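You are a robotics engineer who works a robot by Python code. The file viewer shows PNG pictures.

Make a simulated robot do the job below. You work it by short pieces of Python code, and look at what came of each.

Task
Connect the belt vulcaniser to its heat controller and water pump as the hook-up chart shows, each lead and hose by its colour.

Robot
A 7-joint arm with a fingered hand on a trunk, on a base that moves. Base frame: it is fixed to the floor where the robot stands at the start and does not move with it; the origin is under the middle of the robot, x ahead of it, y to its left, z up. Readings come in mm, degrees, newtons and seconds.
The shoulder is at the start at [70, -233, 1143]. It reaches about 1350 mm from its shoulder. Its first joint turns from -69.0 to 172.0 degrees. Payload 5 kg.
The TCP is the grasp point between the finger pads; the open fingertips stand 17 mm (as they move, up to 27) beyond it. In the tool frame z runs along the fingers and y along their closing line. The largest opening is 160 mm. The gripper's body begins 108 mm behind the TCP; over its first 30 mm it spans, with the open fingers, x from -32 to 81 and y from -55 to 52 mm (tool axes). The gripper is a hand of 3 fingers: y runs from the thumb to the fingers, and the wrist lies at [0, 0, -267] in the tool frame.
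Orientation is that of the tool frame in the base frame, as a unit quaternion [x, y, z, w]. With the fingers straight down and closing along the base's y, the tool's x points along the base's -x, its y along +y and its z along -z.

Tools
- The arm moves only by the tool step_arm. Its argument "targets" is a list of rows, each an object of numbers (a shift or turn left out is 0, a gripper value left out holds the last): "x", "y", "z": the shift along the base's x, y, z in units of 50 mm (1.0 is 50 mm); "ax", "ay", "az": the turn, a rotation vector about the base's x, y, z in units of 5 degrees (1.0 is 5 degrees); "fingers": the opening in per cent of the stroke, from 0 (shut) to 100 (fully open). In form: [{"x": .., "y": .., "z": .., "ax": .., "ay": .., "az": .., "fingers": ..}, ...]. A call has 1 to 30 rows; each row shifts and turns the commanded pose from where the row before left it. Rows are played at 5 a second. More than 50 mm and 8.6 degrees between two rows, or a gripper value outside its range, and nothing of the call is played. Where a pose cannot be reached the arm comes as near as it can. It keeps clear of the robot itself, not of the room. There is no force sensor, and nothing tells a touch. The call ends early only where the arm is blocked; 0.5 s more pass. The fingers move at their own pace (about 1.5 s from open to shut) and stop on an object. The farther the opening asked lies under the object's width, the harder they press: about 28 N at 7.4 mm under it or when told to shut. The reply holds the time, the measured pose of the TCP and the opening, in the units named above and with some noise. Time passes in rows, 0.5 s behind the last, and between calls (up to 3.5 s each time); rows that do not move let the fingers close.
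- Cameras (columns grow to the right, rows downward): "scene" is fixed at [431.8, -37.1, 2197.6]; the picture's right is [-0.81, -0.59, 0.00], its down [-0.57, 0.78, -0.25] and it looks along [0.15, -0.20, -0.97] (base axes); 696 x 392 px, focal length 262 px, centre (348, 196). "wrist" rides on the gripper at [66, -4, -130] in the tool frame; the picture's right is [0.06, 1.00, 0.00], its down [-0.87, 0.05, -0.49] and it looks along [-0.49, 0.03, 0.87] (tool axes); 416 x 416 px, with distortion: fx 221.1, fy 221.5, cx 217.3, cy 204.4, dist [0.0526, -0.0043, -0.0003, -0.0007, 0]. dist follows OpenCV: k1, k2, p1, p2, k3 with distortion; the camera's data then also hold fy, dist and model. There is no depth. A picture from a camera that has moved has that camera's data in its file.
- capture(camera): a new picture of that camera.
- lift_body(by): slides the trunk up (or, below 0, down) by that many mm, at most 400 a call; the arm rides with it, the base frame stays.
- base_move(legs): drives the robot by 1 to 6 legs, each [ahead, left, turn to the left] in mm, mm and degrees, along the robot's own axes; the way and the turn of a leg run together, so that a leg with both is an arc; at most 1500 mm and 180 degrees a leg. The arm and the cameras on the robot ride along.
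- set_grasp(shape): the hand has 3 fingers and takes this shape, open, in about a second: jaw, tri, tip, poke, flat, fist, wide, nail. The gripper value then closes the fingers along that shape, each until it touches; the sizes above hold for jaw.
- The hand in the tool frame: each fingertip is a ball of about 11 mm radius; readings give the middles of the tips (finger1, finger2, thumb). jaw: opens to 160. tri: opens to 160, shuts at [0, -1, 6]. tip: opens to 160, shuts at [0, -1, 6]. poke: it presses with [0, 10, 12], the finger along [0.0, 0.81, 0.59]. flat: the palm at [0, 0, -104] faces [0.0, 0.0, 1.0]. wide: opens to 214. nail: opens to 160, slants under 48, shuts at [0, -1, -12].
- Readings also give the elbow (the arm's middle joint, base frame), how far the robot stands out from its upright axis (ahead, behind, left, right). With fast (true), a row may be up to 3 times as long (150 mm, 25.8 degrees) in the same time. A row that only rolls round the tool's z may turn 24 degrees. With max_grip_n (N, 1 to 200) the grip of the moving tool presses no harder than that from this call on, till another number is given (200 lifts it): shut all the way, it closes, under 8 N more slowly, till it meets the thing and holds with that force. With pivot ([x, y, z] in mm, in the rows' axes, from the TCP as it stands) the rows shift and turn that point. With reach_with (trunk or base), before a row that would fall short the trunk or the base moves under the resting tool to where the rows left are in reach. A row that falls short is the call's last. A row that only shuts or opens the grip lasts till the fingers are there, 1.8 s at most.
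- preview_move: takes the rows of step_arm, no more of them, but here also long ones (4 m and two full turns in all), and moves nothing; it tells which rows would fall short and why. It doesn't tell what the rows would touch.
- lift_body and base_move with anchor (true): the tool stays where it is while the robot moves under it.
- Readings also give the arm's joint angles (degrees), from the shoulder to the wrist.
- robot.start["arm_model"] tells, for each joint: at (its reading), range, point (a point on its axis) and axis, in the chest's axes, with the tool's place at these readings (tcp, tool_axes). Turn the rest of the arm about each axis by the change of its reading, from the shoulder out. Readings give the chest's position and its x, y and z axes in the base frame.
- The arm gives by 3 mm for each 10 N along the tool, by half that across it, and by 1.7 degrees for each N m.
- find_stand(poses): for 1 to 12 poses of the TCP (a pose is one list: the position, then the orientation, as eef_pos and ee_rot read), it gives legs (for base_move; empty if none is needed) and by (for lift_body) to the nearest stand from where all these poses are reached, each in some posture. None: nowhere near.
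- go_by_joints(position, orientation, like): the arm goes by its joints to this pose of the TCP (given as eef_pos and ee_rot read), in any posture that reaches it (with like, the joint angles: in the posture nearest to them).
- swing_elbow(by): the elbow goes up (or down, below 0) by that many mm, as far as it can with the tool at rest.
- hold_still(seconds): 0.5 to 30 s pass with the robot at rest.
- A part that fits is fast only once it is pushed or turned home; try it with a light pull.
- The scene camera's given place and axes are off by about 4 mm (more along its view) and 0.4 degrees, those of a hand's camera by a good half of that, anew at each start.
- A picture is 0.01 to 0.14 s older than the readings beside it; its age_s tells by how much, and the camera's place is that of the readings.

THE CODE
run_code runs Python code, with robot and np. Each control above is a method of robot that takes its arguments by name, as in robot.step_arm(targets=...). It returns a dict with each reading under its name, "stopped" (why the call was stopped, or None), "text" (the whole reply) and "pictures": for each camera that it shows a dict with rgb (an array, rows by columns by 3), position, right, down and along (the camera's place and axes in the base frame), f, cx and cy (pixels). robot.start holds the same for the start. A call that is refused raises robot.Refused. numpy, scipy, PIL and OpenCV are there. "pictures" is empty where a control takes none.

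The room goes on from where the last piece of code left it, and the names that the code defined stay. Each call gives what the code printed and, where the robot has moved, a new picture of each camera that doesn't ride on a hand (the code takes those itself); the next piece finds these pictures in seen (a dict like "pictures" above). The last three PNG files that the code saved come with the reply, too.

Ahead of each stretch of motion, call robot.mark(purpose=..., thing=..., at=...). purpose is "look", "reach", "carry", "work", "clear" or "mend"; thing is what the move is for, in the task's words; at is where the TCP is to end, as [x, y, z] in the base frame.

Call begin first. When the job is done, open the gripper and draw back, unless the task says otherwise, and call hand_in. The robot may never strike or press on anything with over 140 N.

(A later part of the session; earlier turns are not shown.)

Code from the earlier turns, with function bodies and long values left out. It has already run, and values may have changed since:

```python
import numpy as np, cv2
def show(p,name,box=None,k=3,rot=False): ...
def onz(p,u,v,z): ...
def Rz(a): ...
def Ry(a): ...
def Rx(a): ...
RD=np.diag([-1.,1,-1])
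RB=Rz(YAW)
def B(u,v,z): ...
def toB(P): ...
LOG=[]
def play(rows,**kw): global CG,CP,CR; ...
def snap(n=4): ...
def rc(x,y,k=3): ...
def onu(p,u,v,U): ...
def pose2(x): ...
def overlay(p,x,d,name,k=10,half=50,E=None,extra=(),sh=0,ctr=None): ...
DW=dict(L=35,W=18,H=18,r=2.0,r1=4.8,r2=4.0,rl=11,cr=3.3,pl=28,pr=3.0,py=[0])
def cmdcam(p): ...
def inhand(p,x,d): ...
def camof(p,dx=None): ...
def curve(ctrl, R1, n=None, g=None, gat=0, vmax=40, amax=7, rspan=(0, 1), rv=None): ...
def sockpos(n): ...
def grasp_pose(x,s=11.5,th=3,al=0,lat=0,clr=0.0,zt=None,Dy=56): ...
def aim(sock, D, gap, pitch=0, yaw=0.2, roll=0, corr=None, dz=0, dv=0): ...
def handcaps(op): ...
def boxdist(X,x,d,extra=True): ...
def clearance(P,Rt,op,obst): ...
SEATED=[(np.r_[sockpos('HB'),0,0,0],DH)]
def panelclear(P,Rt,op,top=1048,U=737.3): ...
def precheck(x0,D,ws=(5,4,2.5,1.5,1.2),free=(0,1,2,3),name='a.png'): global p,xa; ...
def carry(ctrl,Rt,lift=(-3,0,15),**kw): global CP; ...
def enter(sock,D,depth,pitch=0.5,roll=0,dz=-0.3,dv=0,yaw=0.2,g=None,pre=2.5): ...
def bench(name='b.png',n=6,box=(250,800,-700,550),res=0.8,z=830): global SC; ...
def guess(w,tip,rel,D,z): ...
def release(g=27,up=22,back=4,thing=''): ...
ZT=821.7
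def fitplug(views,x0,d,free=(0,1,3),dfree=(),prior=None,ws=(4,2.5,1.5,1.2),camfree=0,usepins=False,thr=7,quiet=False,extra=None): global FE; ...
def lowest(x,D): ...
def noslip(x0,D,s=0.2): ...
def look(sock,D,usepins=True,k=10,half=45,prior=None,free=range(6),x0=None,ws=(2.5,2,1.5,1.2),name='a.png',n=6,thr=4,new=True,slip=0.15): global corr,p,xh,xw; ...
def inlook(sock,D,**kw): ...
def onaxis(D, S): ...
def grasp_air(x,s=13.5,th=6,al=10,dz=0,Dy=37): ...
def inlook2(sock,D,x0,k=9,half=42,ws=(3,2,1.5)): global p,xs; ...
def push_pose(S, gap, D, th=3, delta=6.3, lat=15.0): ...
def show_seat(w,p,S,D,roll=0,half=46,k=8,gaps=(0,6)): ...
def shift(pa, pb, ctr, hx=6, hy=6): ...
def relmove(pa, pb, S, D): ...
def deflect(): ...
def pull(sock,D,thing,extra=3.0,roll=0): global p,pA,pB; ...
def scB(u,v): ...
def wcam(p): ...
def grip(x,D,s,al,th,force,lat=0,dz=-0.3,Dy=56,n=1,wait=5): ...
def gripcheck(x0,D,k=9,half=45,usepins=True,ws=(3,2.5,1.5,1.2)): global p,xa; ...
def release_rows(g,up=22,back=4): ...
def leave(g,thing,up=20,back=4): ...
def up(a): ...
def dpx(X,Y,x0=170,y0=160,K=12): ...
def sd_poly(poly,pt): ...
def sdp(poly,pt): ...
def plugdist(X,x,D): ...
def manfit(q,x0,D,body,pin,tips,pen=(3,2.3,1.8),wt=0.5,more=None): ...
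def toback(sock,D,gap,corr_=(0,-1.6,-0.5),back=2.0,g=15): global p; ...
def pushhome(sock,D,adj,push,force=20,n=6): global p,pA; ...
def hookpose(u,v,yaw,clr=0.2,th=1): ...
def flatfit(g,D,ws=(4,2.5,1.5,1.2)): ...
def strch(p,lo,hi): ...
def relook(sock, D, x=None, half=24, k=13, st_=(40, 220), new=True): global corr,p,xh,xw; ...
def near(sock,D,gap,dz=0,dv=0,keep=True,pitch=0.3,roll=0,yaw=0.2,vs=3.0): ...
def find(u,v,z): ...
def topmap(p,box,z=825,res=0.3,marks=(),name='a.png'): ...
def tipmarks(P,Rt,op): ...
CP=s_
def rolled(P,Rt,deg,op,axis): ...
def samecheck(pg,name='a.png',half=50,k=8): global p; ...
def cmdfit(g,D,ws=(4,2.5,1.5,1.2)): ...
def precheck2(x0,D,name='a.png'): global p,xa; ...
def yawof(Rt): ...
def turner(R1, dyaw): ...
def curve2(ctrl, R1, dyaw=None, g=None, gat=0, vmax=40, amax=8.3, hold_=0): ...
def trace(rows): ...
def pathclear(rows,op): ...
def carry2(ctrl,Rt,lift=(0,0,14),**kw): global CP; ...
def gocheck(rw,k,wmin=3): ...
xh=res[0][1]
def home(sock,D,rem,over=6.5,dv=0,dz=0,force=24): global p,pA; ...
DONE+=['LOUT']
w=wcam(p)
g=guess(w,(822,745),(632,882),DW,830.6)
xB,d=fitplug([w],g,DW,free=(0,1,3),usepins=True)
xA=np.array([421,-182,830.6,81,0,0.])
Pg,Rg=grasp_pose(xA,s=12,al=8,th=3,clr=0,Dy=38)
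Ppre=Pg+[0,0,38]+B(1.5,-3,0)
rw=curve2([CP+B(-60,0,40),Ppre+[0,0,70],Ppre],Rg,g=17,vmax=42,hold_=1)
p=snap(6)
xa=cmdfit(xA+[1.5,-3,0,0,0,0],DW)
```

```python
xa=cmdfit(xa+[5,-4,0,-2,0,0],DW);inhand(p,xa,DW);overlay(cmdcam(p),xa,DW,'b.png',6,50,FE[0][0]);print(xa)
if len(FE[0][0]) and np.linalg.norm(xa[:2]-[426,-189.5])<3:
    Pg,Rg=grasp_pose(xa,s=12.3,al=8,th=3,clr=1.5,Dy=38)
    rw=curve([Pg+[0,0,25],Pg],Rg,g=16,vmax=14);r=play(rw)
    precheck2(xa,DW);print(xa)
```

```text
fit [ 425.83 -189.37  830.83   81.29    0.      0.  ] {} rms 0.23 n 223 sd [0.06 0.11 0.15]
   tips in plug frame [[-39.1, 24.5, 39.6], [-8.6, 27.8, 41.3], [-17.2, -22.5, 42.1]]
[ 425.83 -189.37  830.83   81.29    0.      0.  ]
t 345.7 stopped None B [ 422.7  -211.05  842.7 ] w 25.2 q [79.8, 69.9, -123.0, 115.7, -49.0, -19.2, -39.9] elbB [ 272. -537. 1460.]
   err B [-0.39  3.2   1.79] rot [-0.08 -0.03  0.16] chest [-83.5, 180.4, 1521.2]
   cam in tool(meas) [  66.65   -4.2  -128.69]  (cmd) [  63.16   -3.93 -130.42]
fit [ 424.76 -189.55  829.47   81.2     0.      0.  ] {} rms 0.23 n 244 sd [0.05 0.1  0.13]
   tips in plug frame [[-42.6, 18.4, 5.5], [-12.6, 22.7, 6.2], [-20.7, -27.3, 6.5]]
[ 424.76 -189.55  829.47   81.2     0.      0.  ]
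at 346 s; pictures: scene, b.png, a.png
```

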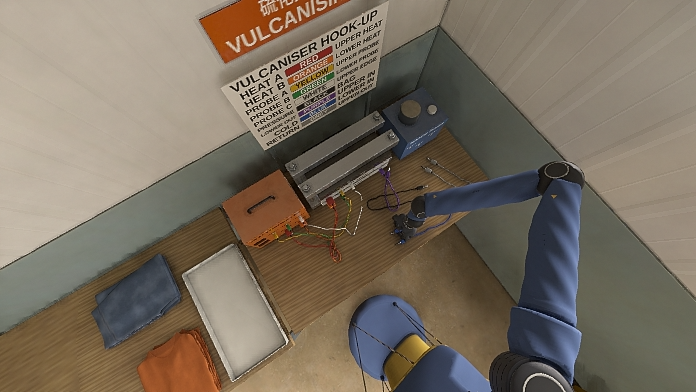

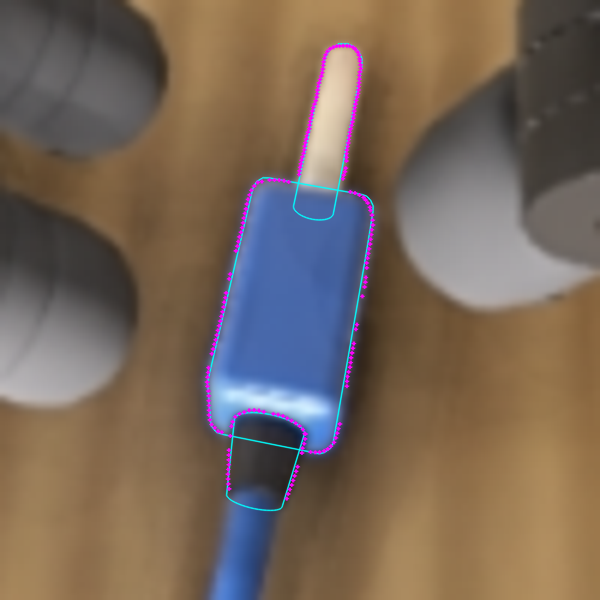

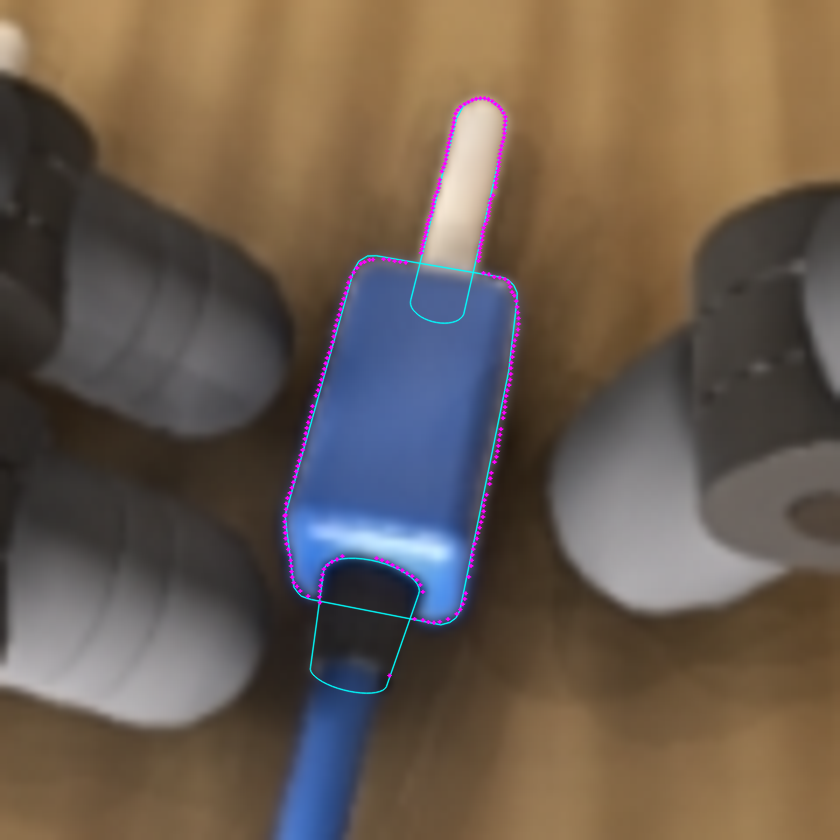

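```python
grip(xa,DW,s=12.5,al=8,th=3,force=15,dz=-3.0,Dy=38)
gripcheck(xa,DW);pg=p
```

```text
adjust [-1.14 -0.37 -3.  ] 0.1
t 347.7 stopped None B [ 421.43 -210.25  839.  ] w 11.6 q [79.4, 69.8, -123.0, 115.6, -48.7, -19.3, -40.0] elbB [ 270. -536. 1462.]
   err B [-0.51  4.37  1.09] rot [-0.08 -0.03  0.25] chest [-83.6, 180.5, 1521.2]
[[15.2, 17.1, 6.4], [-14.9, 17.4, 5.5], [-0.1, -16.0, 5.5]]
   cam in tool(meas) [  67.58   -4.56 -128.73]  (cmd) [  62.96   -4.26 -129.7 ]
fit [ 423.48 -190.77  830.45   81.67   -0.53   -3.34] {} rms 0.19 n 179 sd [0.06 0.23 0.28 0.15 0.45 0.77]
   tips in plug frame [[-40.8, 13.0, 0.5], [-11.1, 17.1, 3.5], [-21.4, -17.9, 0.9]]
at 348 s; pictures: scene, a.png
```

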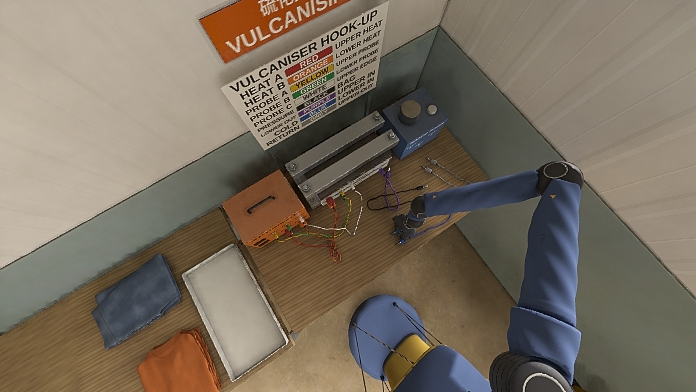

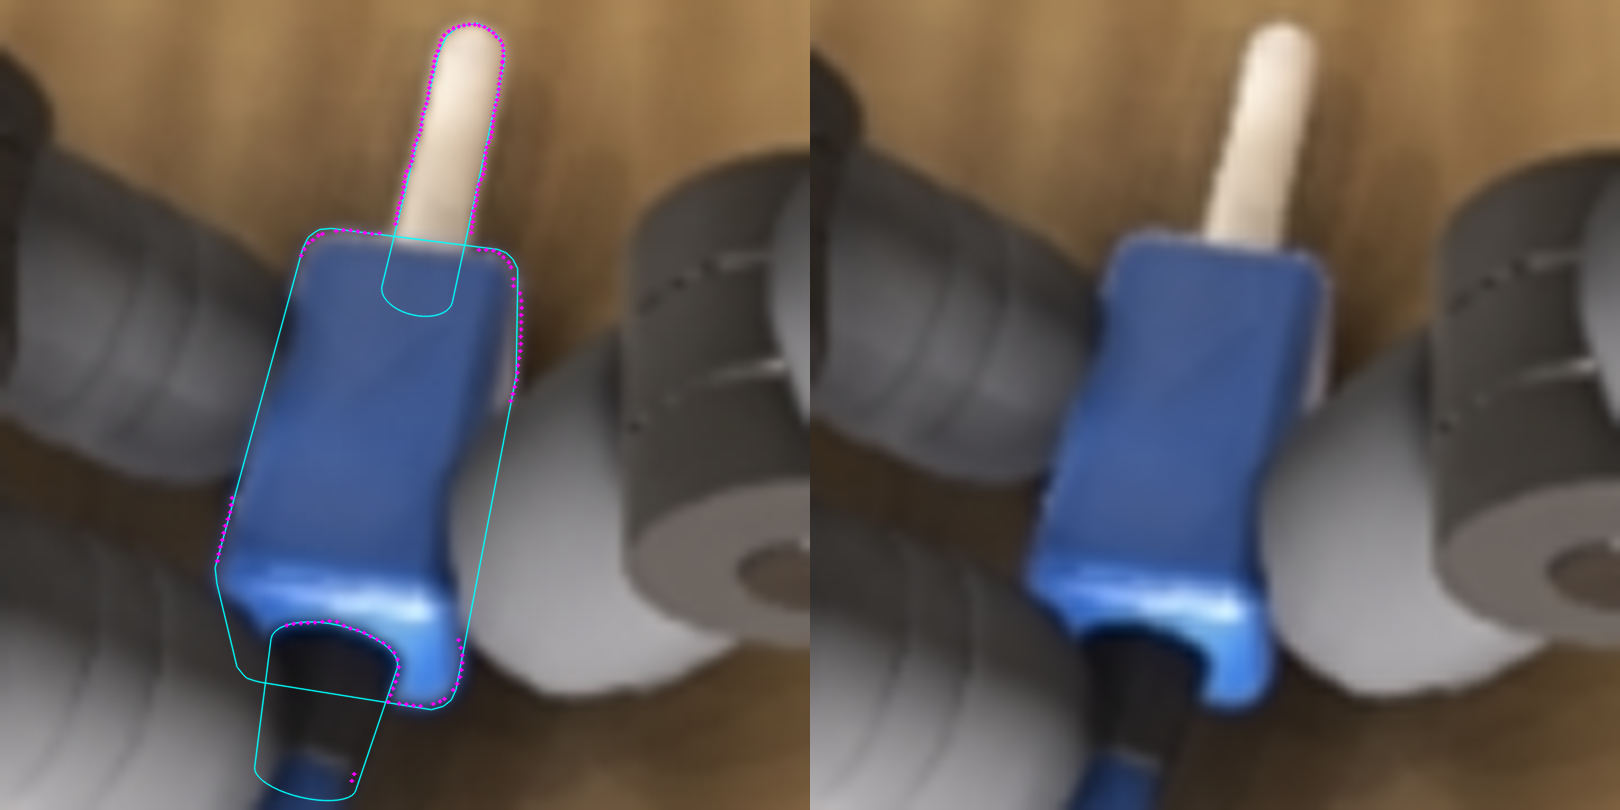

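```python
P1,R1=aim('LIN',DW,8,pitch=-0.5,roll=-3.3,corr=np.array([-1.0,2.2,0.5,0,0,0]),dz=0.6)
rw=carry2([CP+B(10,0,110),B(560,-215,975),P1+B(-45,0,5),P1],R1,vmax=32,hold_=0)
print(len(rw),toB(P1),pathclear(rw,14))
robot.mark(purpose='carry',thing='blue hose to LOWER IN',at=P1.tolist())
if gocheck(rw,3):
    look('LIN',DW,k=9,half=50)
```

```text
16 [ 677.57 -235.9   897.36] [215, 215, 216, 214, 211, 205, 194, 180, 162, 137, 112, 88, 67, 49, 35, 26]
t 348.7 stopped None B [ 421.   -213.62  853.2 ] w 11.3 q [80.4, 70.7, -122.4, 116.8, -50.2, -19.2, -39.5] elbB [ 265. -539. 1465.]
   err B [-0.94  1.    1.29] rot [ 0.08 -0.    0.31] chest [-83.7, 180.5, 1521.2]
[[15.2, 17.1, 6.4], [-15.0, 18.3, 6.8], [-0.1, -15.7, 3.5]]
t 351.6 stopped None B [ 677.09 -233.91  898.5 ] w 11.2 q [83.2, 58.5, -112.5, 89.7, -59.7, -5.9, 33.6] elbB [ 361. -462. 1465.]
   err B [-0.48  1.99  1.14] rot [-0.38  0.22  0.3 ] chest [-81.6, 181.4, 1521.2]
[[15.2, 17.1, 6.4], [-15.0, 18.3, 6.8], [-0.1, -15.7, 3.5]]
   cam in tool(meas) [  66.88   -3.18 -128.91]  (cmd) [  66.42   -0.76 -130.39]
fit [ 701.59 -233.71  889.86    0.64    0.89   -3.62] {} rms 0.17 n 158 sd [0.17 0.07 0.28 0.19 0.66 0.75]
   tips in plug frame [[-40.9, 13.1, 1.7], [-11.1, 18.0, 2.7], [-21.8, -17.7, 3.3]]
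   moved in hand [ 0.2   0.17 -0.05  0.44  1.39 -0.32] tip [0.2  0.4  0.68]
plane [737.68  -3.03] chi 0.36
   holes seen ['UIN'] [-0.07  0.3  -0.34  0.04  0.05  0.03]
   world plug [ 700.53 -230.84  889.67    0.99    0.52   -3.9 ] tip-sock [-7.86  1.27  0.33] face-sock [-37.86   0.75   0.05]
at 352 s; pictures: scene, a.png
```

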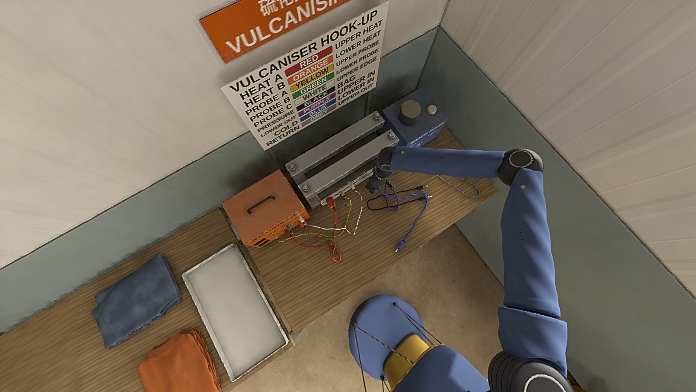

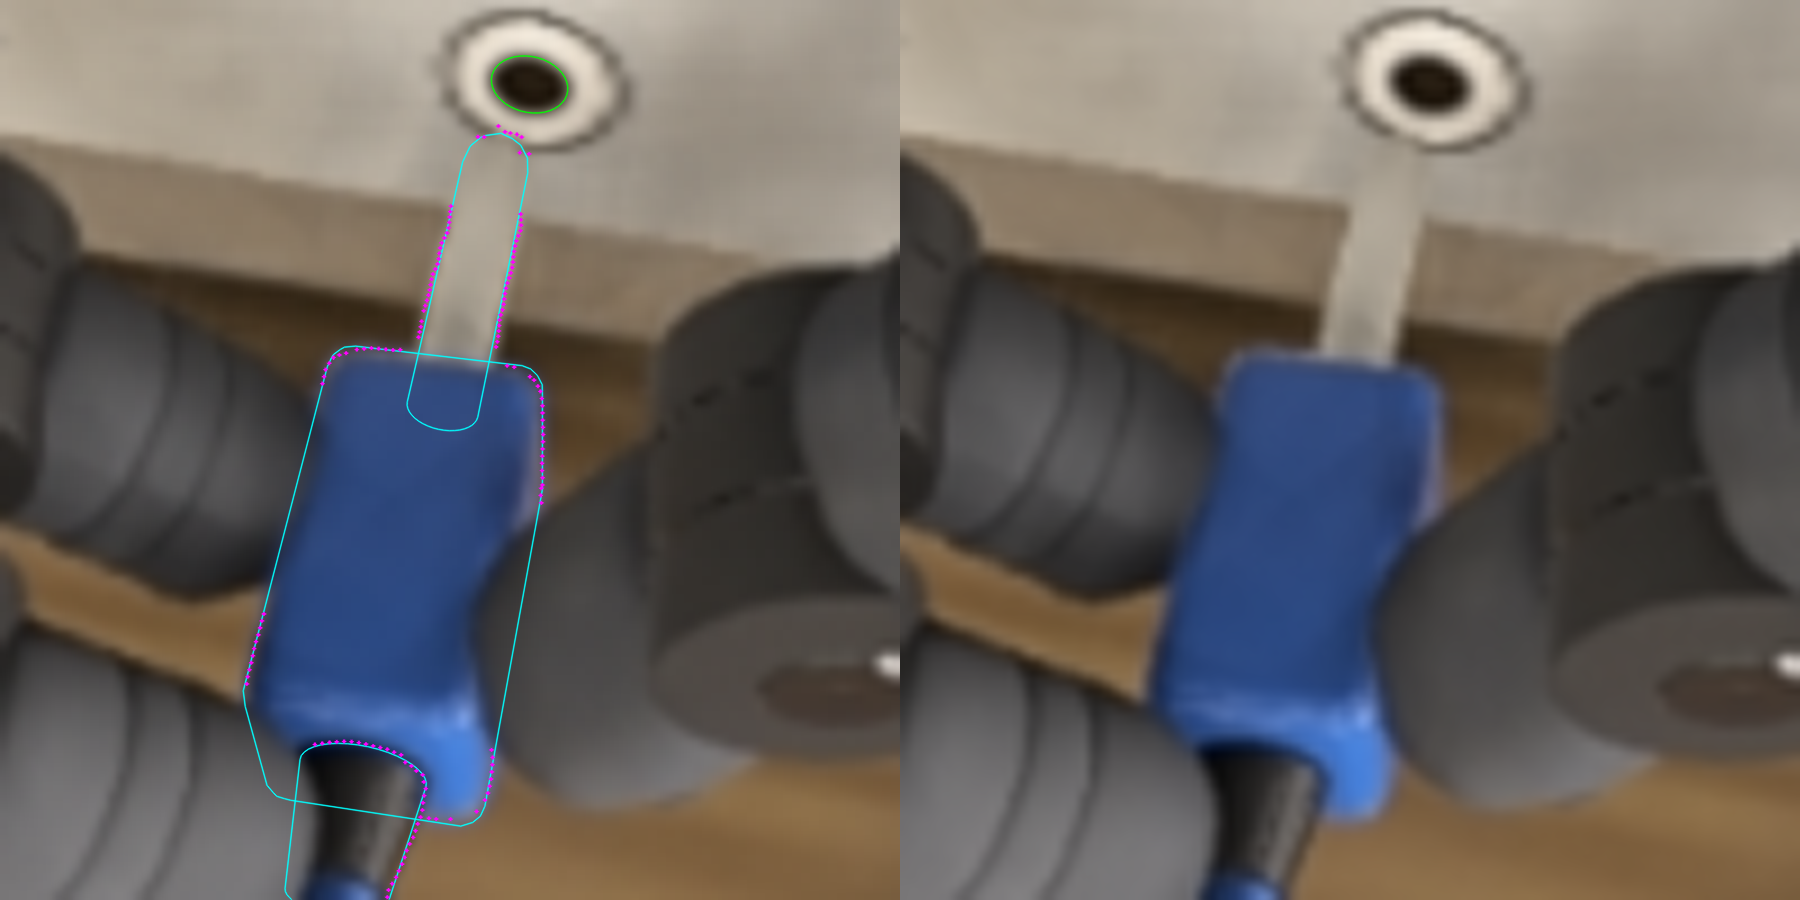

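```python
robot.mark(purpose='work',thing='blue hose into LOWER IN',at=(CP+B(38,0,0)).tolist())
enter('LIN',DW,6,pitch=0.6,roll=xh[5],dz=0.4,yaw=0.0,pre=2.5)
relook('LIN',DW,half=26);print(deflect())
```

```text
t 353.1 stopped None B [ 690.06 -233.69  898.9 ] w 11.2 q [83.0, 57.4, -112.1, 87.3, -59.9, -4.9, 33.3] elbB [ 369. -454. 1467.]
   err B [-1.38  2.7   1.39] rot [-0.28  0.07  0.14] chest [-82.1, 181.5, 1521.2]
[[15.2, 17.1, 6.4], [-15.0, 18.3, 6.8], [-0.1, -15.7, 3.5]]
   cam in tool(meas) [  65.9    -4.03 -128.2 ]  (cmd) [  66.63   -0.78 -129.79]
plane [737.68  -3.02] chi 0.36
   holes ['UIN'] corr [-0.72  2.47  0.42] tip-sock [ 6.34 -0.36  0.98] [ 0.12  0.6  -3.87]
-0.6522374431346133
at 353 s; pictures: scene, a.png
```

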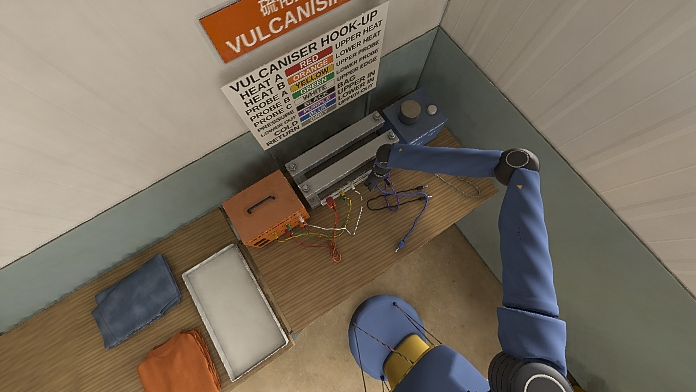

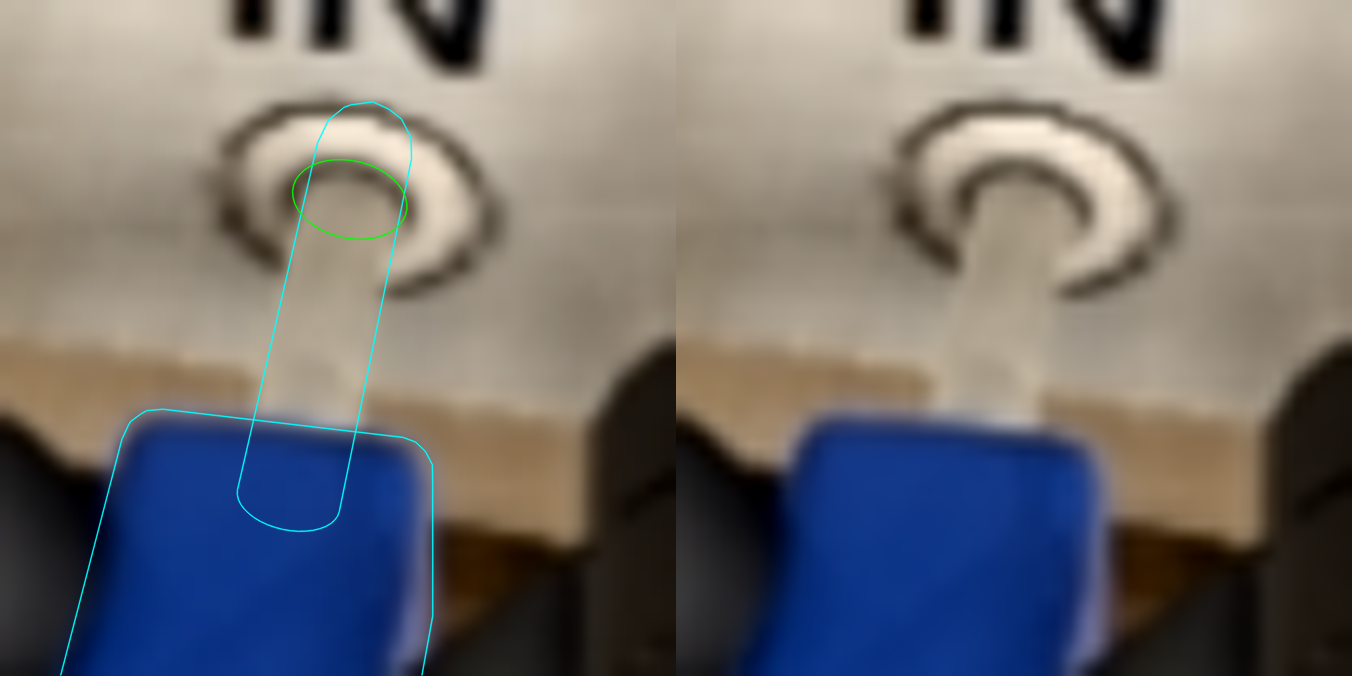

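```python
home('LIN',DW,23.7,dv=0.2,dz=-0.6)
def seatfit(sock,D,roll=-3):
    S=sockpos(sock);w=camof(p)
    xs,d=fitplug([w],[S[0]-0.7,S[1],S[2],0,0,roll],D,free=range(6),ws=(3,2,1.5),thr=4,extra=onaxis(D,S));print('   face-sock',xs[:3]-S,xs[3:],panelclear(p['pos'],p['R'],10,top=1021,U=S[0]))
seatfit('LIN',DW)
```

```text
t 355.4 stopped None B [ 713.5 -234.3  899. ] w 11.8 q [82.6, 55.2, -111.5, 82.8, -60.4, -2.9, 31.4] elbB [ 384. -437. 1462.]
   err B [-8.14  1.89  2.09] rot [-0.33  0.29  0.14] chest [-84.4, 182.9, 1520.9]
[[15.2, 17.1, 6.4], [-15.2, 18.8, 6.0], [0.0, -14.7, 4.3]]
   cam in tool(meas) [  66.09   -4.02 -128.62]  (cmd) [  73.06   -0.7  -131.49]
plane [737.68  -3.03] chi 0.36
   deflect -7.016744403131198 ['UIN']
fit [ 737.96 -231.66  889.31    0.57    1.05   -7.66] {} rms 0.2 n 101 sd [0.31 0.17 0.33 0.38 1.01 1.1 ]
   face-sock [-0.43 -0.08 -0.34] [ 0.57  1.05 -7.66] (0.9, -6.8)
at 355 s; pictures: scene, a.png
```

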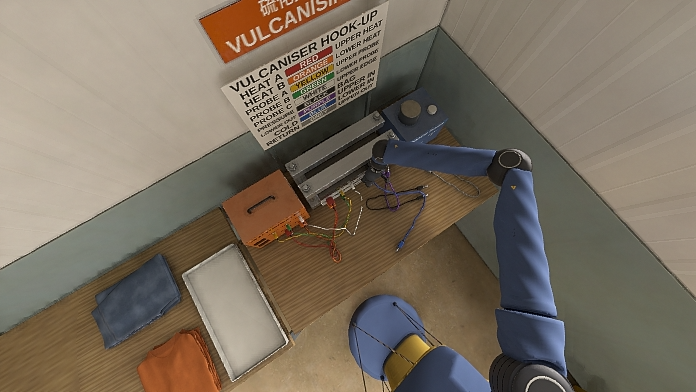

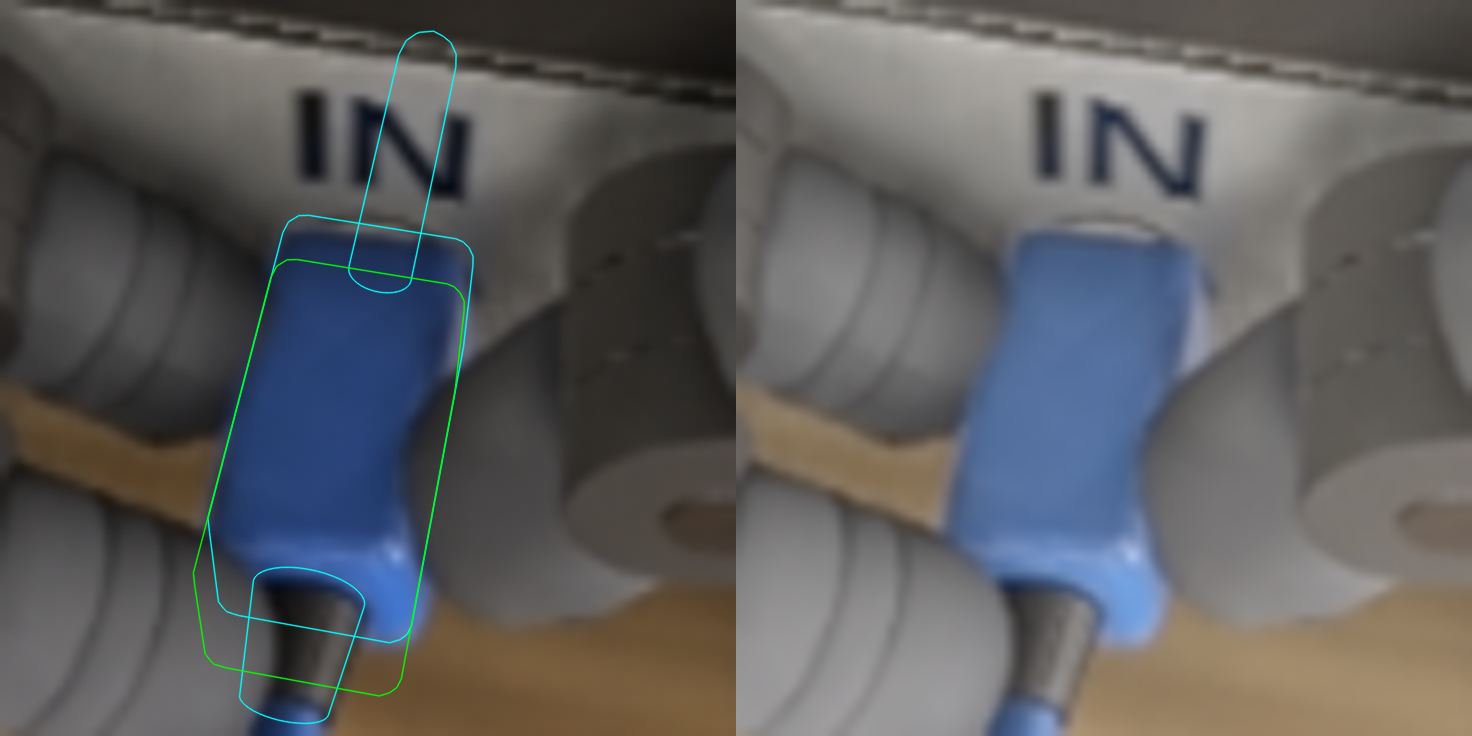

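```python
pull('LIN',DW,'blue hose at LOWER IN',extra=3.4);seatfit('LIN',DW)
show(p,'c.png',k=3,rot=True)
bench('b.png',n=10,box=(250,800,-760,350),res=0.65)
```

```text
t 356.3 stopped None B [ 712.86 -234.01  899.1 ] w 11.9 q [82.7, 55.6, -111.8, 83.7, -59.9, -3.5, 31.9] elbB [ 382. -441. 1467.]
   err B [1.64 2.18 2.19] rot [-0.25 -0.04  0.37] chest [-81.4, 181.2, 1523.1]
   cam in tool(meas) [  67.07   -2.84 -128.91]  (cmd) [  65.09   -0.8  -131.02]
plane [737.68  -3.02] chi 0.36
   panel moved 0.56 plug moved 0.68 plug toward panel 0.12
   deflection now 1.5
fit [ 737.57 -231.6   889.43    0.51    0.9    -6.65] {} rms 0.19 n 100 sd [0.32 0.17 0.3  0.37 1.03 1.08]
   face-sock [-0.81 -0.03 -0.21] [ 0.51  0.9  -6.65] (1.6, -5.6)
at 356 s; pictures: scene, a.png, c.png, b.png
```

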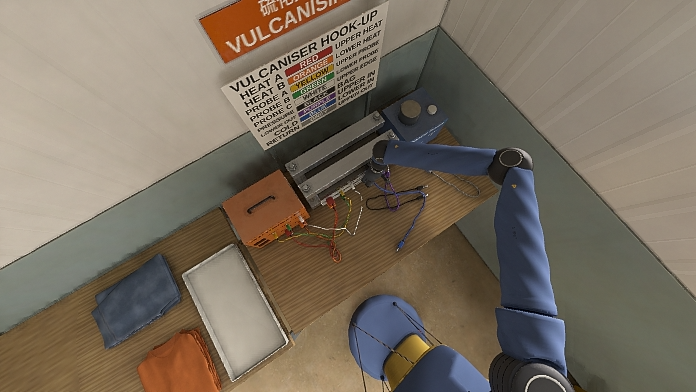

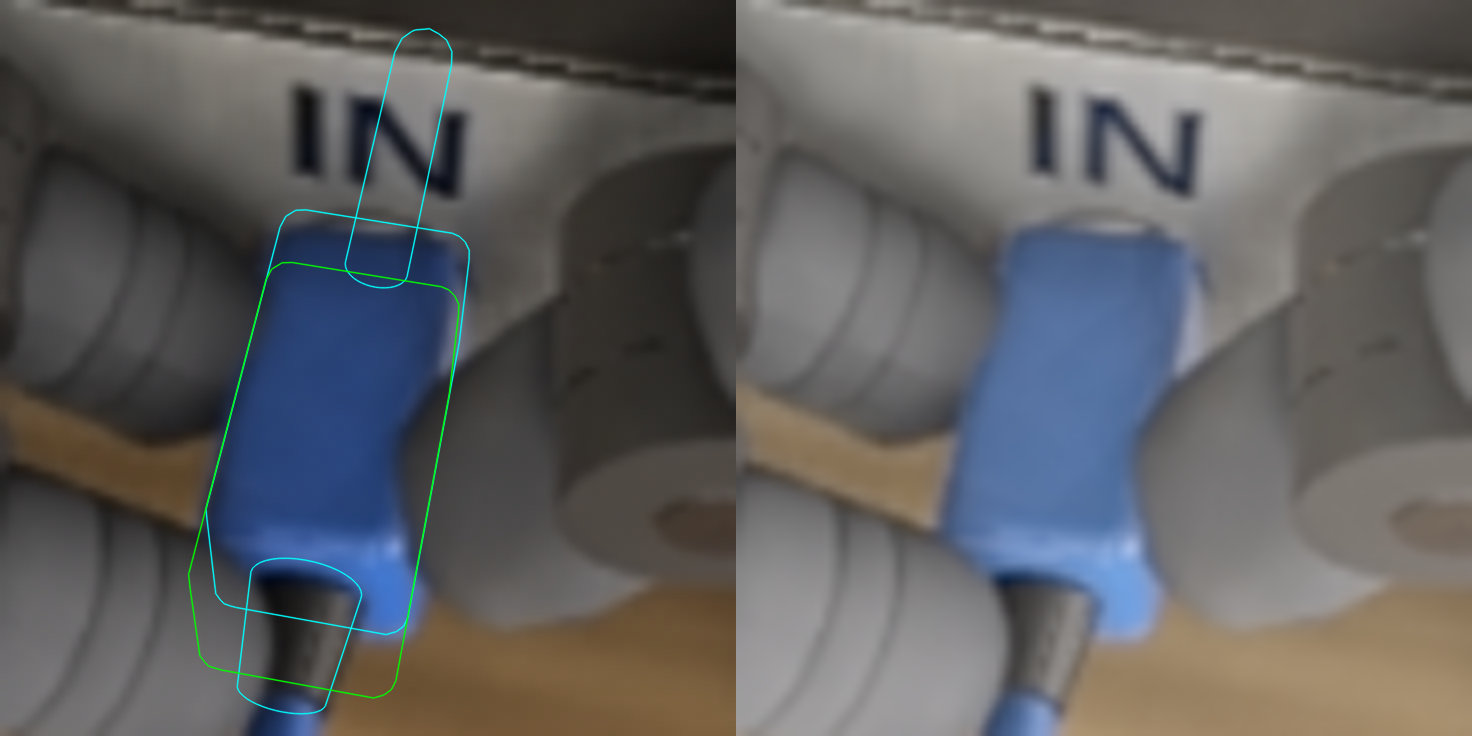

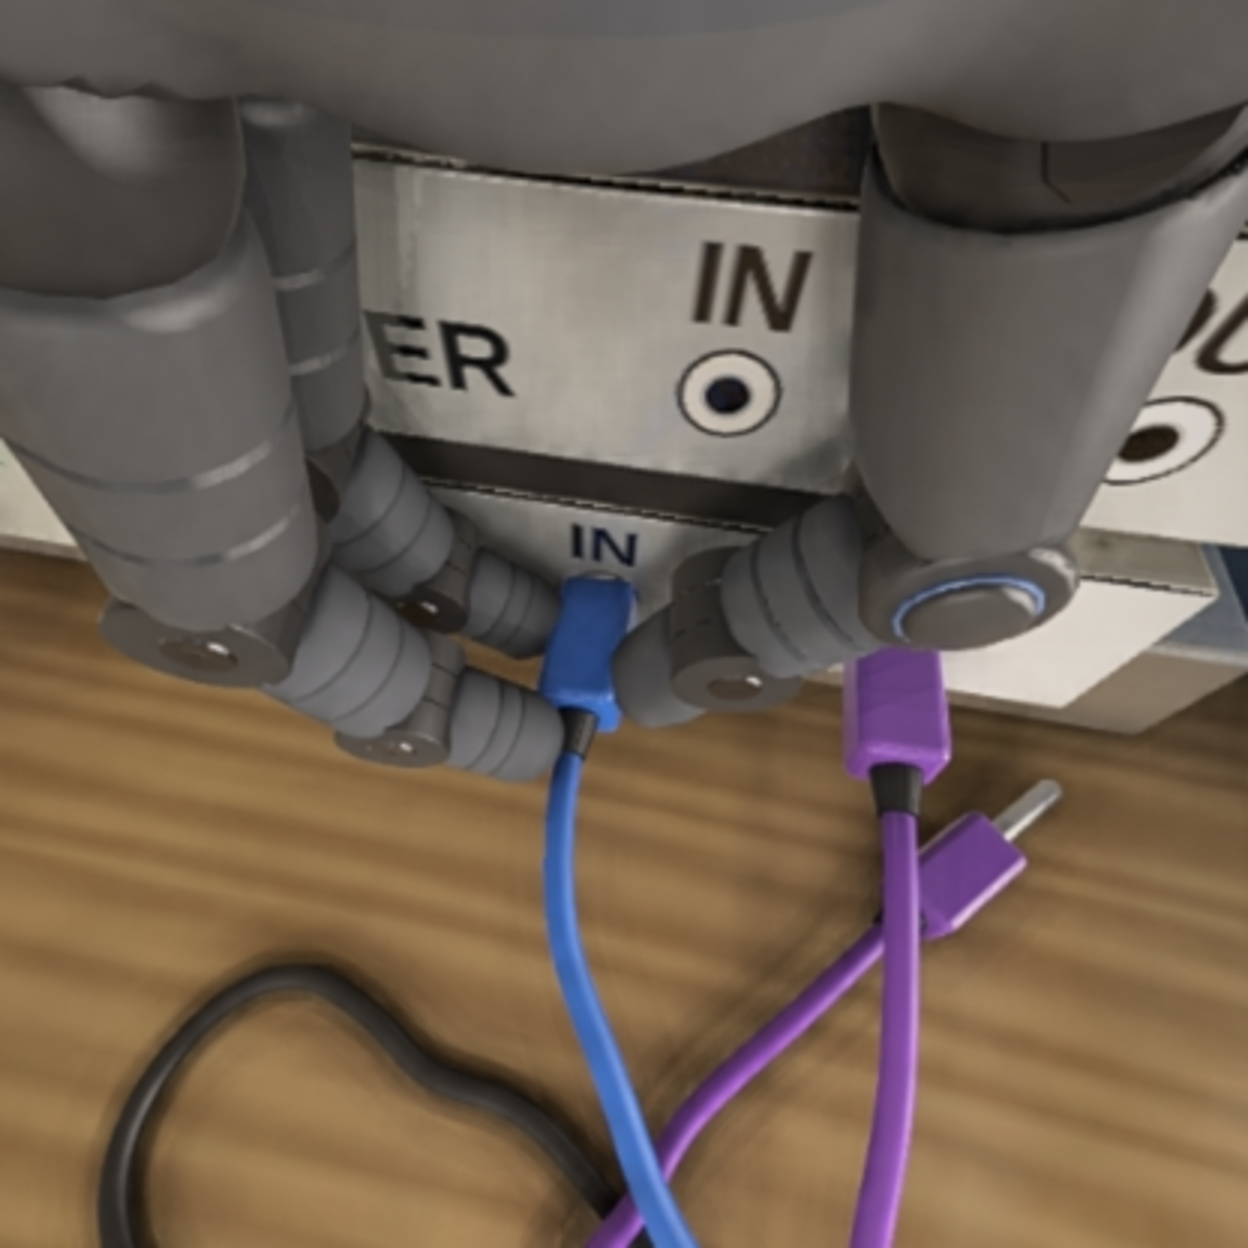

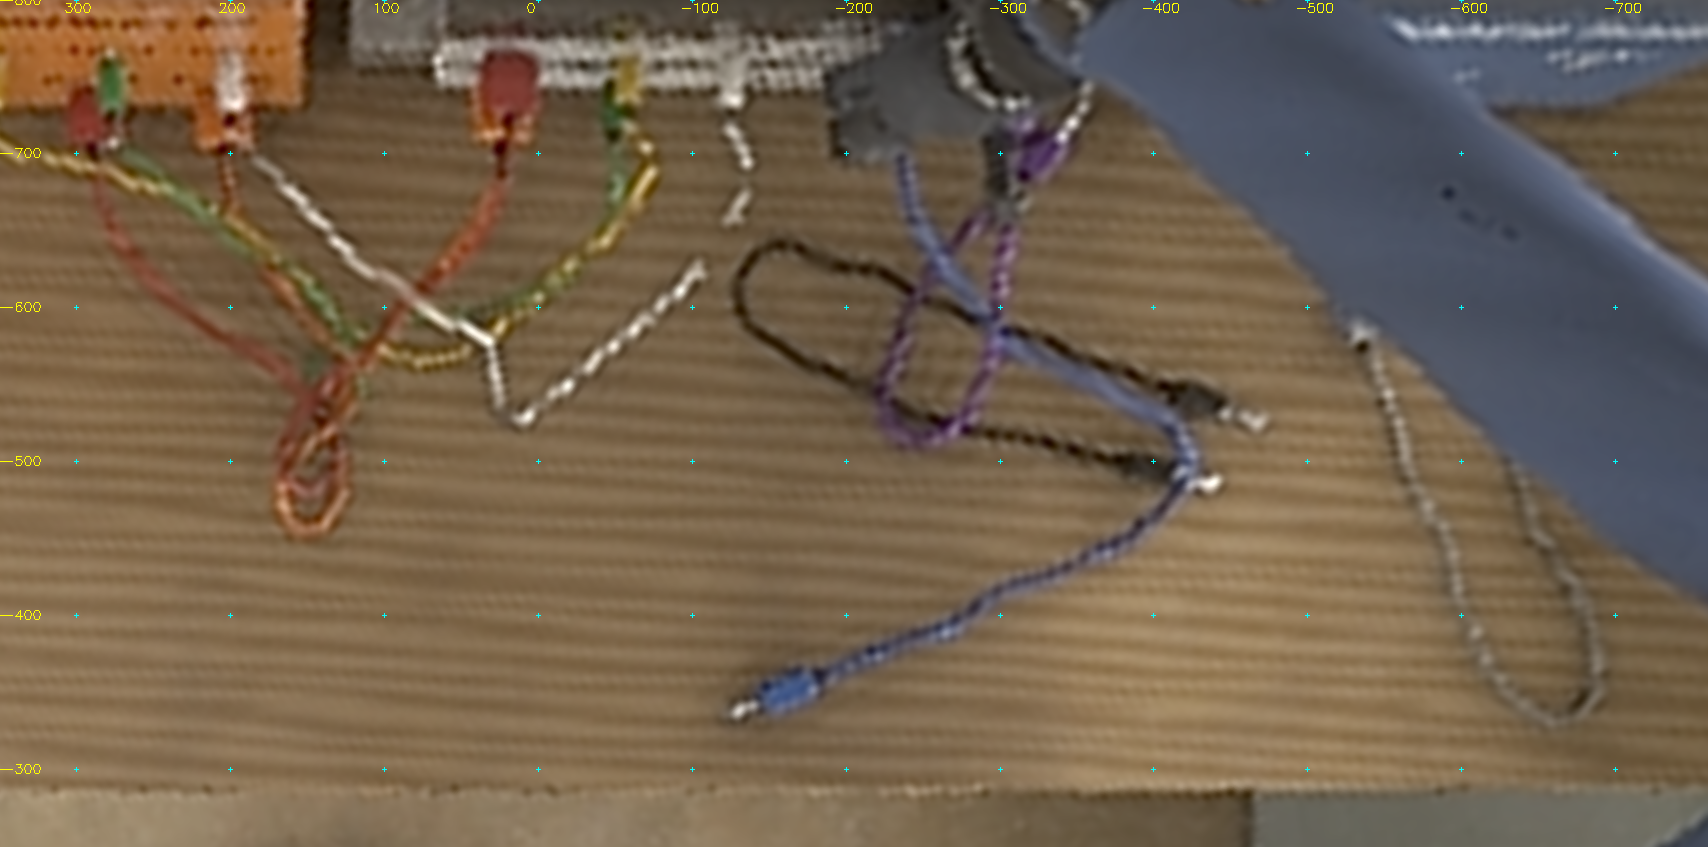

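```python
DONE+=['LIN'];SEATED.append((np.r_[sockpos('LIN'),0,0,0],DW))
w=camof(p);g=guess(w,(1058,787),(872,935),DW,830.6)
xB2,d=fitplug([w],xB,DW,free=(0,1,3),usepins=True);print(xB2)
def ray(w,px):
    a=onz(w,*px,800);b=w['position'];return b,(a-b)/np.linalg.norm(a-b)
def tri(rs):
    A=sum(np.eye(3)-np.outer(d,d) for o,d in rs);bb=sum((np.eye(3)-np.outer(d,d))@o for o,d in rs);X=np.linalg.solve(A,bb)
    return toB(X).round(1),[round(float(np.linalg.norm(np.cross(X-o,d))),1) for o,d in rs]
w0=camof(LOG[0]) if 'c0' in LOG[0] else LOG[0]
print('platen corner',tri([ray(w,rc(1063,707)),ray(w0,rc(833,743))]))
print('beam foot',tri([ray(w,rc(1140,732)),ray(w0,rc(921,819))]))
print('beam foot on bench',toB(onz(w0,*rc(921,819),ZT)),toB(onz(w,*rc(1140,732),ZT)))
def onu(w,px,u):
    o,d=ray(w,px);o=toB(o);d=toB(d);return (o+d*(u-o[0])/d[0]).round(1)
print('beam top',onu(w0,rc(937,733),763),'rod',onu(w0,rc(872,700),790),'pump',toB(onz(w0,*rc(1047,862),ZT)))
```

```text
len 76.9
fit [ 716.   -350.23  830.6   -44.36    0.      0.  ] {} rms 0.16 n 202 sd [0.09 0.09 0.13]
[ 716.   -350.23  830.6   -44.36    0.      0.  ]
Traceback (most recent call last):
  File "code231", line 10, in <module>
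    print('platen corner',tri([ray(w,rc(1063,707)),ray(w0,rc(833,743))]))
                               ~~~^^^^^^^^^^^^^^^^
  File "code231", line 5, in ray
    a=onz(w,*px,800);b=w['position'];return b,(a-b)/np.linalg.norm(a-b)
  File "code2", line 32, in onz
    o,d=ray(p,u,v); return o+d*(z-o[2])/d[2]
        ~~~^^^^^^^
TypeError: ray() takes 2 positional arguments but 3 were given
at 356 s; pictures: none, as the robot has not moved
```

```python
import linecache
L_=linecache.getlines('code2');exec(''.join(L_[22:30]),globals());exec(''.join(L_[42:48]),globals())
w0=camof(LOG[0]) if 'c0' in LOG[0] else LOG[0]
for n_,a,b in (('platen corner',(1063,707),(833,743)),('beam foot',(1140,732),(921,819))):
    X,e=tri([(w,*rc(*a)),(w0,*rc(*b))]);print(n_,toB(X).round(1),np.round(e,1))
print('beam foot on bench',toB(onz(w0,*rc(921,819),ZT)),toB(onz(w,*rc(1140,732),ZT)))
def onu(w,px,u):
    o,d=ray(w,*px);o=toB(o);d=toB(d);return (o+d*(u-o[0])/d[0]).round(1)
print('beam top',onu(w0,rc(937,733),763),'rod',onu(w0,rc(872,700),790),'pump',toB(onz(w0,*rc(1047,862),ZT)))
```

```text
platen corner [ 739.1 -350.5  871.7] [0. 0.]
beam foot [ 766.  -406.5  822.1] [0.2 0.2]
beam foot on bench [ 766.9  -407.16  821.7 ] [ 766.19 -406.6   821.7 ]
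beam top [ 763.  -404.1  868.8] rod [ 790.  -384.3  872. ] pump [ 740.13 -448.71  821.7 ]
at 356 s; pictures: none, as the robot has not moved
```

```python
def bx(X,lo,hi):
    lo=np.array(lo,float);hi=np.array(hi,float);q=np.abs(X-(lo+hi)/2)-(hi-lo)/2
    return np.linalg.norm(np.maximum(q,0),axis=1)+np.minimum(q.max(1),0)
def seg(X,a,b):
    a=np.array(a,float);b=np.array(b,float);t=np.clip((X-a)@(b-a)/((b-a)@(b-a)),0,1);return np.linalg.norm(X-a-t[:,None]*(b-a),axis=1)
def handballs(op):
    Xs=[];rs=[]
    for a,b,rr in handcaps(op):
        Xs.append(a+np.linspace(0,1,8)[:,None]*(b-a));rs+=[rr]*8
    for z in (-120,-135):
        for c in ((-12,-35),(-12,32),(12,-35),(12,32)): Xs.append([[c[0],c[1],z]]);rs.append(21)
    for z in (-150,-180,-220): Xs.append([[0,0,z]]);rs.append(36)
    Xs.append([[66,0,-135]]);rs.append(28)
    return np.vstack(Xs),np.array(rs)
def room(P,Rt,op,plug=None):
    Y,rs=handballs(op);Xw=P+Y@Rt.T;X=toB(Xw);o={}
    o['platen']=(bx(X,(738.7,-350.5,871.7),(1000,80,1021))-rs).min();o['beam']=(np.minimum(bx(X,(764,-407,800),(1000,120,871)),bx(X,(763,-407,1021),(1000,120,1080)))-rs).min()
    o['rod']=(seg(X,(790,-384,860),(790,-384,1090))-12-rs).min();o['pump']=(bx(X,(740,-720,800),(1000,-448,1010))-rs).min()
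    o['seated']=min((boxdist(Xw,x,d)-rs).min() for x,d in SEATED)
    o['hoseA']=(np.minimum(seg(X,(695,-302,888),(660,-301,880)),seg(X,(660,-301,880),(590,-298,840)))-3-rs).min()
    o['bench']=(X[:,2]-rs-ZT).min()
    if plug is not None:
        t,Rm=pose2(plug);a=toB(t+Rm@[27,0,0]);b=toB(t+Rm@[-90,0,0])
        o['plug']=min((boxdist(Xw,plug,DW)-rs).min(),(seg(X,a,b)-3-rs).min())
    return {k:round(float(v),1) for k,v in o.items()}
xB=(xB+xB2)/2;tB,RmB=pose2(xB)
def rakepose(dig,yaw,op,s,lat,h,roll=0,pitch=0):
    Rt=RB@Rz(yaw)@Ry(-pitch)@Rx(roll)@RD
    tip={'F1':[15,10.4+op/2,6.4],'F2':[-15,10.4+op/2,6.4],'T':[0,-11.6-op/2,5]}[dig]
    X=tB+RmB@[-s,lat,0];X[2]=ZT+h
    return X-Rt@np.array(tip),Rt
res_=[]
for dig,yaws in (('F1',range(-90,-20,5)),('F2',range(-60,10,5)),('T',range(80,190,5))):
    best=[]
    for yaw in yaws:
        for op in (100,130,160):
            for s in (10,14,18):
                for roll in (-4,0,4):
                    for pitch in (-15,-8,0,8,15):
                        P,Rt=rakepose(dig,yaw,op,s,22.5 if dig!='T' else 23.5,15,roll,pitch);o=room(P,Rt,op,xB)
                        if o['bench']>0.5 and o['plug']>0.5: best.append((min(o['platen'],o['beam'],o['rod'],o['pump'],o['seated'],o['hoseA']+3),yaw,op,s,roll,pitch,o))
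    best.sort(key=lambda b:-b[0]);print(dig)
    for b in best[:4]: print('  ',b)
    for b in [b for b in best if b[5]==0][:3]: print('  p0',b)
```

```text
F1
   (0.6, -60, 160, 18, 0, 0, {'platen': 0.6, 'beam': 20.3, 'rod': 44.9, 'pump': 73.7, 'seated': 5.0, 'hoseA': 13.4, 'bench': 4.2, 'plug': 1.3})
   (0.3, -65, 160, 14, 0, 8, {'platen': 0.3, 'beam': 19.9, 'rod': 45.2, 'pump': 85.6, 'seated': 1.5, 'hoseA': 7.8, 'bench': 4.2, 'plug': 2.1})
   (0.1, -60, 160, 18, 0, 8, {'platen': 0.9, 'beam': 20.4, 'rod': 47.6, 'pump': 87.7, 'seated': 0.1, 'hoseA': 6.6, 'bench': 4.2, 'plug': 1.5})
   (-1.2, -55, 160, 18, 0, 8, {'platen': -1.2, 'beam': 18.2, 'rod': 46.5, 'pump': 86.0, 'seated': 1.3, 'hoseA': 8.1, 'bench': 4.2, 'plug': 2.6})
  p0 (0.6, -60, 160, 18, 0, 0, {'platen': 0.6, 'beam': 20.3, 'rod': 44.9, 'pump': 73.7, 'seated': 5.0, 'hoseA': 13.4, 'bench': 4.2, 'plug': 1.3})
  p0 (-1.5, -60, 160, 14, 0, 0, {'platen': -1.5, 'beam': 17.4, 'rod': 41.0, 'pump': 69.7, 'seated': 7.6, 'hoseA': 17.0, 'bench': 4.2, 'plug': 2.0})
  p0 (-1.5, -60, 160, 18, -4, 0, {'platen': -1.5, 'beam': 20.2, 'rod': 44.2, 'pump': 72.7, 'seated': 3.5, 'hoseA': 12.9, 'bench': 4.2, 'plug': 1.4})
F2
   (4.7, -25, 160, 18, 0, -8, {'platen': 7.2, 'beam': 32.3, 'rod': 48.7, 'pump': 29.5, 'seated': 4.7, 'hoseA': 5.0, 'bench': 4.2, 'plug': 1.3})
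   (4.0, -30, 160, 18, 0, 0, {'platen': 12.3, 'beam': 35.3, 'rod': 67.2, 'pump': 61.7, 'seated': 4.0, 'hoseA': 1.3, 'bench': 4.2, 'plug': 1.4})
   (3.5, -30, 160, 18, 0, -8, {'platen': 8.5, 'beam': 32.6, 'rod': 53.9, 'pump': 37.0, 'seated': 3.5, 'hoseA': 2.9, 'bench': 4.2, 'plug': 2.6})
   (2.7, -35, 160, 14, 0, 0, {'platen': 10.0, 'beam': 32.4, 'rod': 65.1, 'pump': 65.7, 'seated': 2.7, 'hoseA': 1.4, 'bench': 4.2, 'plug': 2.1})
  p0 (4.0, -30, 160, 18, 0, 0, {'platen': 12.3, 'beam': 35.3, 'rod': 67.2, 'pump': 61.7, 'seated': 4.0, 'hoseA': 1.3, 'bench': 4.2, 'plug': 1.4})
  p0 (2.7, -35, 160, 14, 0, 0, {'platen': 10.0, 'beam': 32.4, 'rod': 65.1, 'pump': 65.7, 'seated': 2.7, 'hoseA': 1.4, 'bench': 4.2, 'plug': 2.1})
  p0 (1.6, -35, 160, 18, 0, 0, {'platen': 12.7, 'beam': 35.3, 'rod': 69.0, 'pump': 69.6, 'seated': 1.7, 'hoseA': -1.4, 'bench': 4.2, 'plug': 2.5})
T
   (9.6, 85, 160, 14, 4, 15, {'platen': 9.9, 'beam': 30.5, 'rod': 64.3, 'pump': 84.8, 'seated': 9.6, 'hoseA': 18.9, 'bench': 3.0, 'plug': 1.5})
   (9.5, 105, 160, 18, 4, 15, {'platen': 10.0, 'beam': 32.5, 'rod': 66.0, 'pump': 46.4, 'seated': 9.5, 'hoseA': 20.5, 'bench': 3.0, 'plug': 1.7})
   (9.3, 90, 160, 14, 4, 15, {'platen': 9.3, 'beam': 30.5, 'rod': 63.7, 'pump': 74.7, 'seated': 10.5, 'hoseA': 20.3, 'bench': 3.0, 'plug': 1.5})
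   (9.3, 110, 160, 14, 0, 8, {'platen': 9.4, 'beam': 30.5, 'rod': 64.8, 'pump': 48.8, 'seated': 9.3, 'hoseA': 19.3, 'bench': 0.7, 'plug': 1.8})
  p0 (8.3, 135, 160, 14, 0, 0, {'platen': 9.1, 'beam': 30.5, 'rod': 60.5, 'pump': 10.9, 'seated': 8.3, 'hoseA': 19.3, 'bench': 2.8, 'plug': 2.1})
  p0 (7.7, 115, 160, 10, 0, 0, {'platen': 7.7, 'beam': 27.7, 'rod': 63.2, 'pump': 46.5, 'seated': 7.8, 'hoseA': 17.6, 'bench': 2.8, 'plug': 2.1})
  p0 (7.7, 130, 160, 14, 0, 0, {'platen': 9.5, 'beam': 30.5, 'rod': 66.1, 'pump': 20.6, 'seated': 7.7, 'hoseA': 18.0, 'bench': 2.8, 'plug': 2.1})
at 356 s; pictures: none, as the robot has not moved
```

```python
def rake_at(Xb,yaw,roll,pitch,op=160):
    Rt=RB@Rz(yaw)@Ry(-pitch)@Rx(roll)@RD;return B(*Xb)-Rt@np.array([0,-11.6-op/2,5]),Rt
best=[]
for yaw in range(75,140,5):
    for roll in (7,9,12):
        for pitch in (8,15,22,30):
            for s in (17,19):
                P,Rt=rakepose('T',yaw,160,s,23.5,15,roll,pitch);o=room(P,Rt,160,xB)
                f=[toB(P+Rt@np.array([x_,90.4,6.4])) for x_ in (15,-15)];fh=min(a[2] for a in f)-10.5-ZT
                if o['bench']>0.5 and o['plug']>0.5 and fh>20: best.append((min(o['platen'],o['beam'],o['rod'],o['pump'],o['seated']),yaw,s,roll,pitch,round(fh),((f[0]+f[1])/2).round(0).tolist(),o))
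best.sort(key=lambda b:-b[0])
for b in best[:12]: print(b)
```

```text
(11.5, 75, 17, 9, 22, 24, [543.0, -285.0, 862.0], {'platen': 11.8, 'beam': 32.7, 'rod': 65.5, 'pump': 79.4, 'seated': 11.5, 'hoseA': 20.6, 'bench': 3.0, 'plug': 1.0})
(11.3, 85, 19, 9, 22, 24, [538.0, -315.0, 862.0], {'platen': 11.4, 'beam': 33.6, 'rod': 66.0, 'pump': 68.6, 'seated': 11.3, 'hoseA': 21.6, 'bench': 3.0, 'plug': 1.2})
(10.9, 80, 17, 9, 22, 24, [540.0, -300.0, 862.0], {'platen': 10.9, 'beam': 32.7, 'rod': 64.8, 'pump': 72.9, 'seated': 12.1, 'hoseA': 22.0, 'bench': 3.0, 'plug': 1.1})
(10.9, 80, 19, 9, 22, 24, [539.0, -299.0, 862.0], {'platen': 12.3, 'beam': 34.1, 'rod': 66.7, 'pump': 74.9, 'seated': 10.9, 'hoseA': 20.2, 'bench': 3.0, 'plug': 1.1})
(10.8, 80, 19, 12, 22, 33, [540.0, -303.0, 871.0], {'platen': 10.8, 'beam': 33.1, 'rod': 65.6, 'pump': 68.4, 'seated': 11.1, 'hoseA': 21.6, 'bench': 3.0, 'plug': 1.3})
(10.8, 85, 19, 12, 30, 29, [539.0, -323.0, 868.0], {'platen': 10.8, 'beam': 32.6, 'rod': 61.0, 'pump': 47.4, 'seated': 16.5, 'hoseA': 28.0, 'bench': 3.0, 'plug': 0.6})
(10.7, 75, 19, 12, 22, 33, [542.0, -287.0, 871.0], {'platen': 11.7, 'beam': 33.9, 'rod': 66.3, 'pump': 74.5, 'seated': 10.7, 'hoseA': 20.3, 'bench': 3.0, 'plug': 1.1})
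(10.5, 90, 19, 9, 22, 24, [538.0, -330.0, 862.0], {'platen': 10.5, 'beam': 32.8, 'rod': 64.6, 'pump': 62.2, 'seated': 11.7, 'hoseA': 22.8, 'bench': 3.0, 'plug': 1.3})
(10.3, 75, 17, 12, 22, 33, [544.0, -289.0, 871.0], {'platen': 10.3, 'beam': 32.5, 'rod': 64.3, 'pump': 72.5, 'seated': 12.0, 'hoseA': 22.1, 'bench': 3.0, 'plug': 1.1})
(10.1, 75, 19, 9, 22, 24, [541.0, -283.0, 862.0], {'platen': 13.1, 'beam': 34.1, 'rod': 67.5, 'pump': 81.4, 'seated': 10.1, 'hoseA': 18.9, 'bench': 3.0, 'plug': 1.0})
(10.0, 85, 17, 9, 22, 24, [539.0, -316.0, 862.0], {'platen': 10.0, 'beam': 32.2, 'rod': 64.1, 'pump': 66.6, 'seated': 12.6, 'hoseA': 23.4, 'bench': 3.0, 'plug': 1.2})
(9.9, 85, 19, 12, 22, 33, [539.0, -318.0, 871.0], {'platen': 9.9, 'beam': 32.4, 'rod': 63.6, 'pump': 61.0, 'seated': 11.5, 'hoseA': 22.8, 'bench': 3.0, 'plug': 1.4})
at 356 s; pictures: none, as the robot has not moved
```

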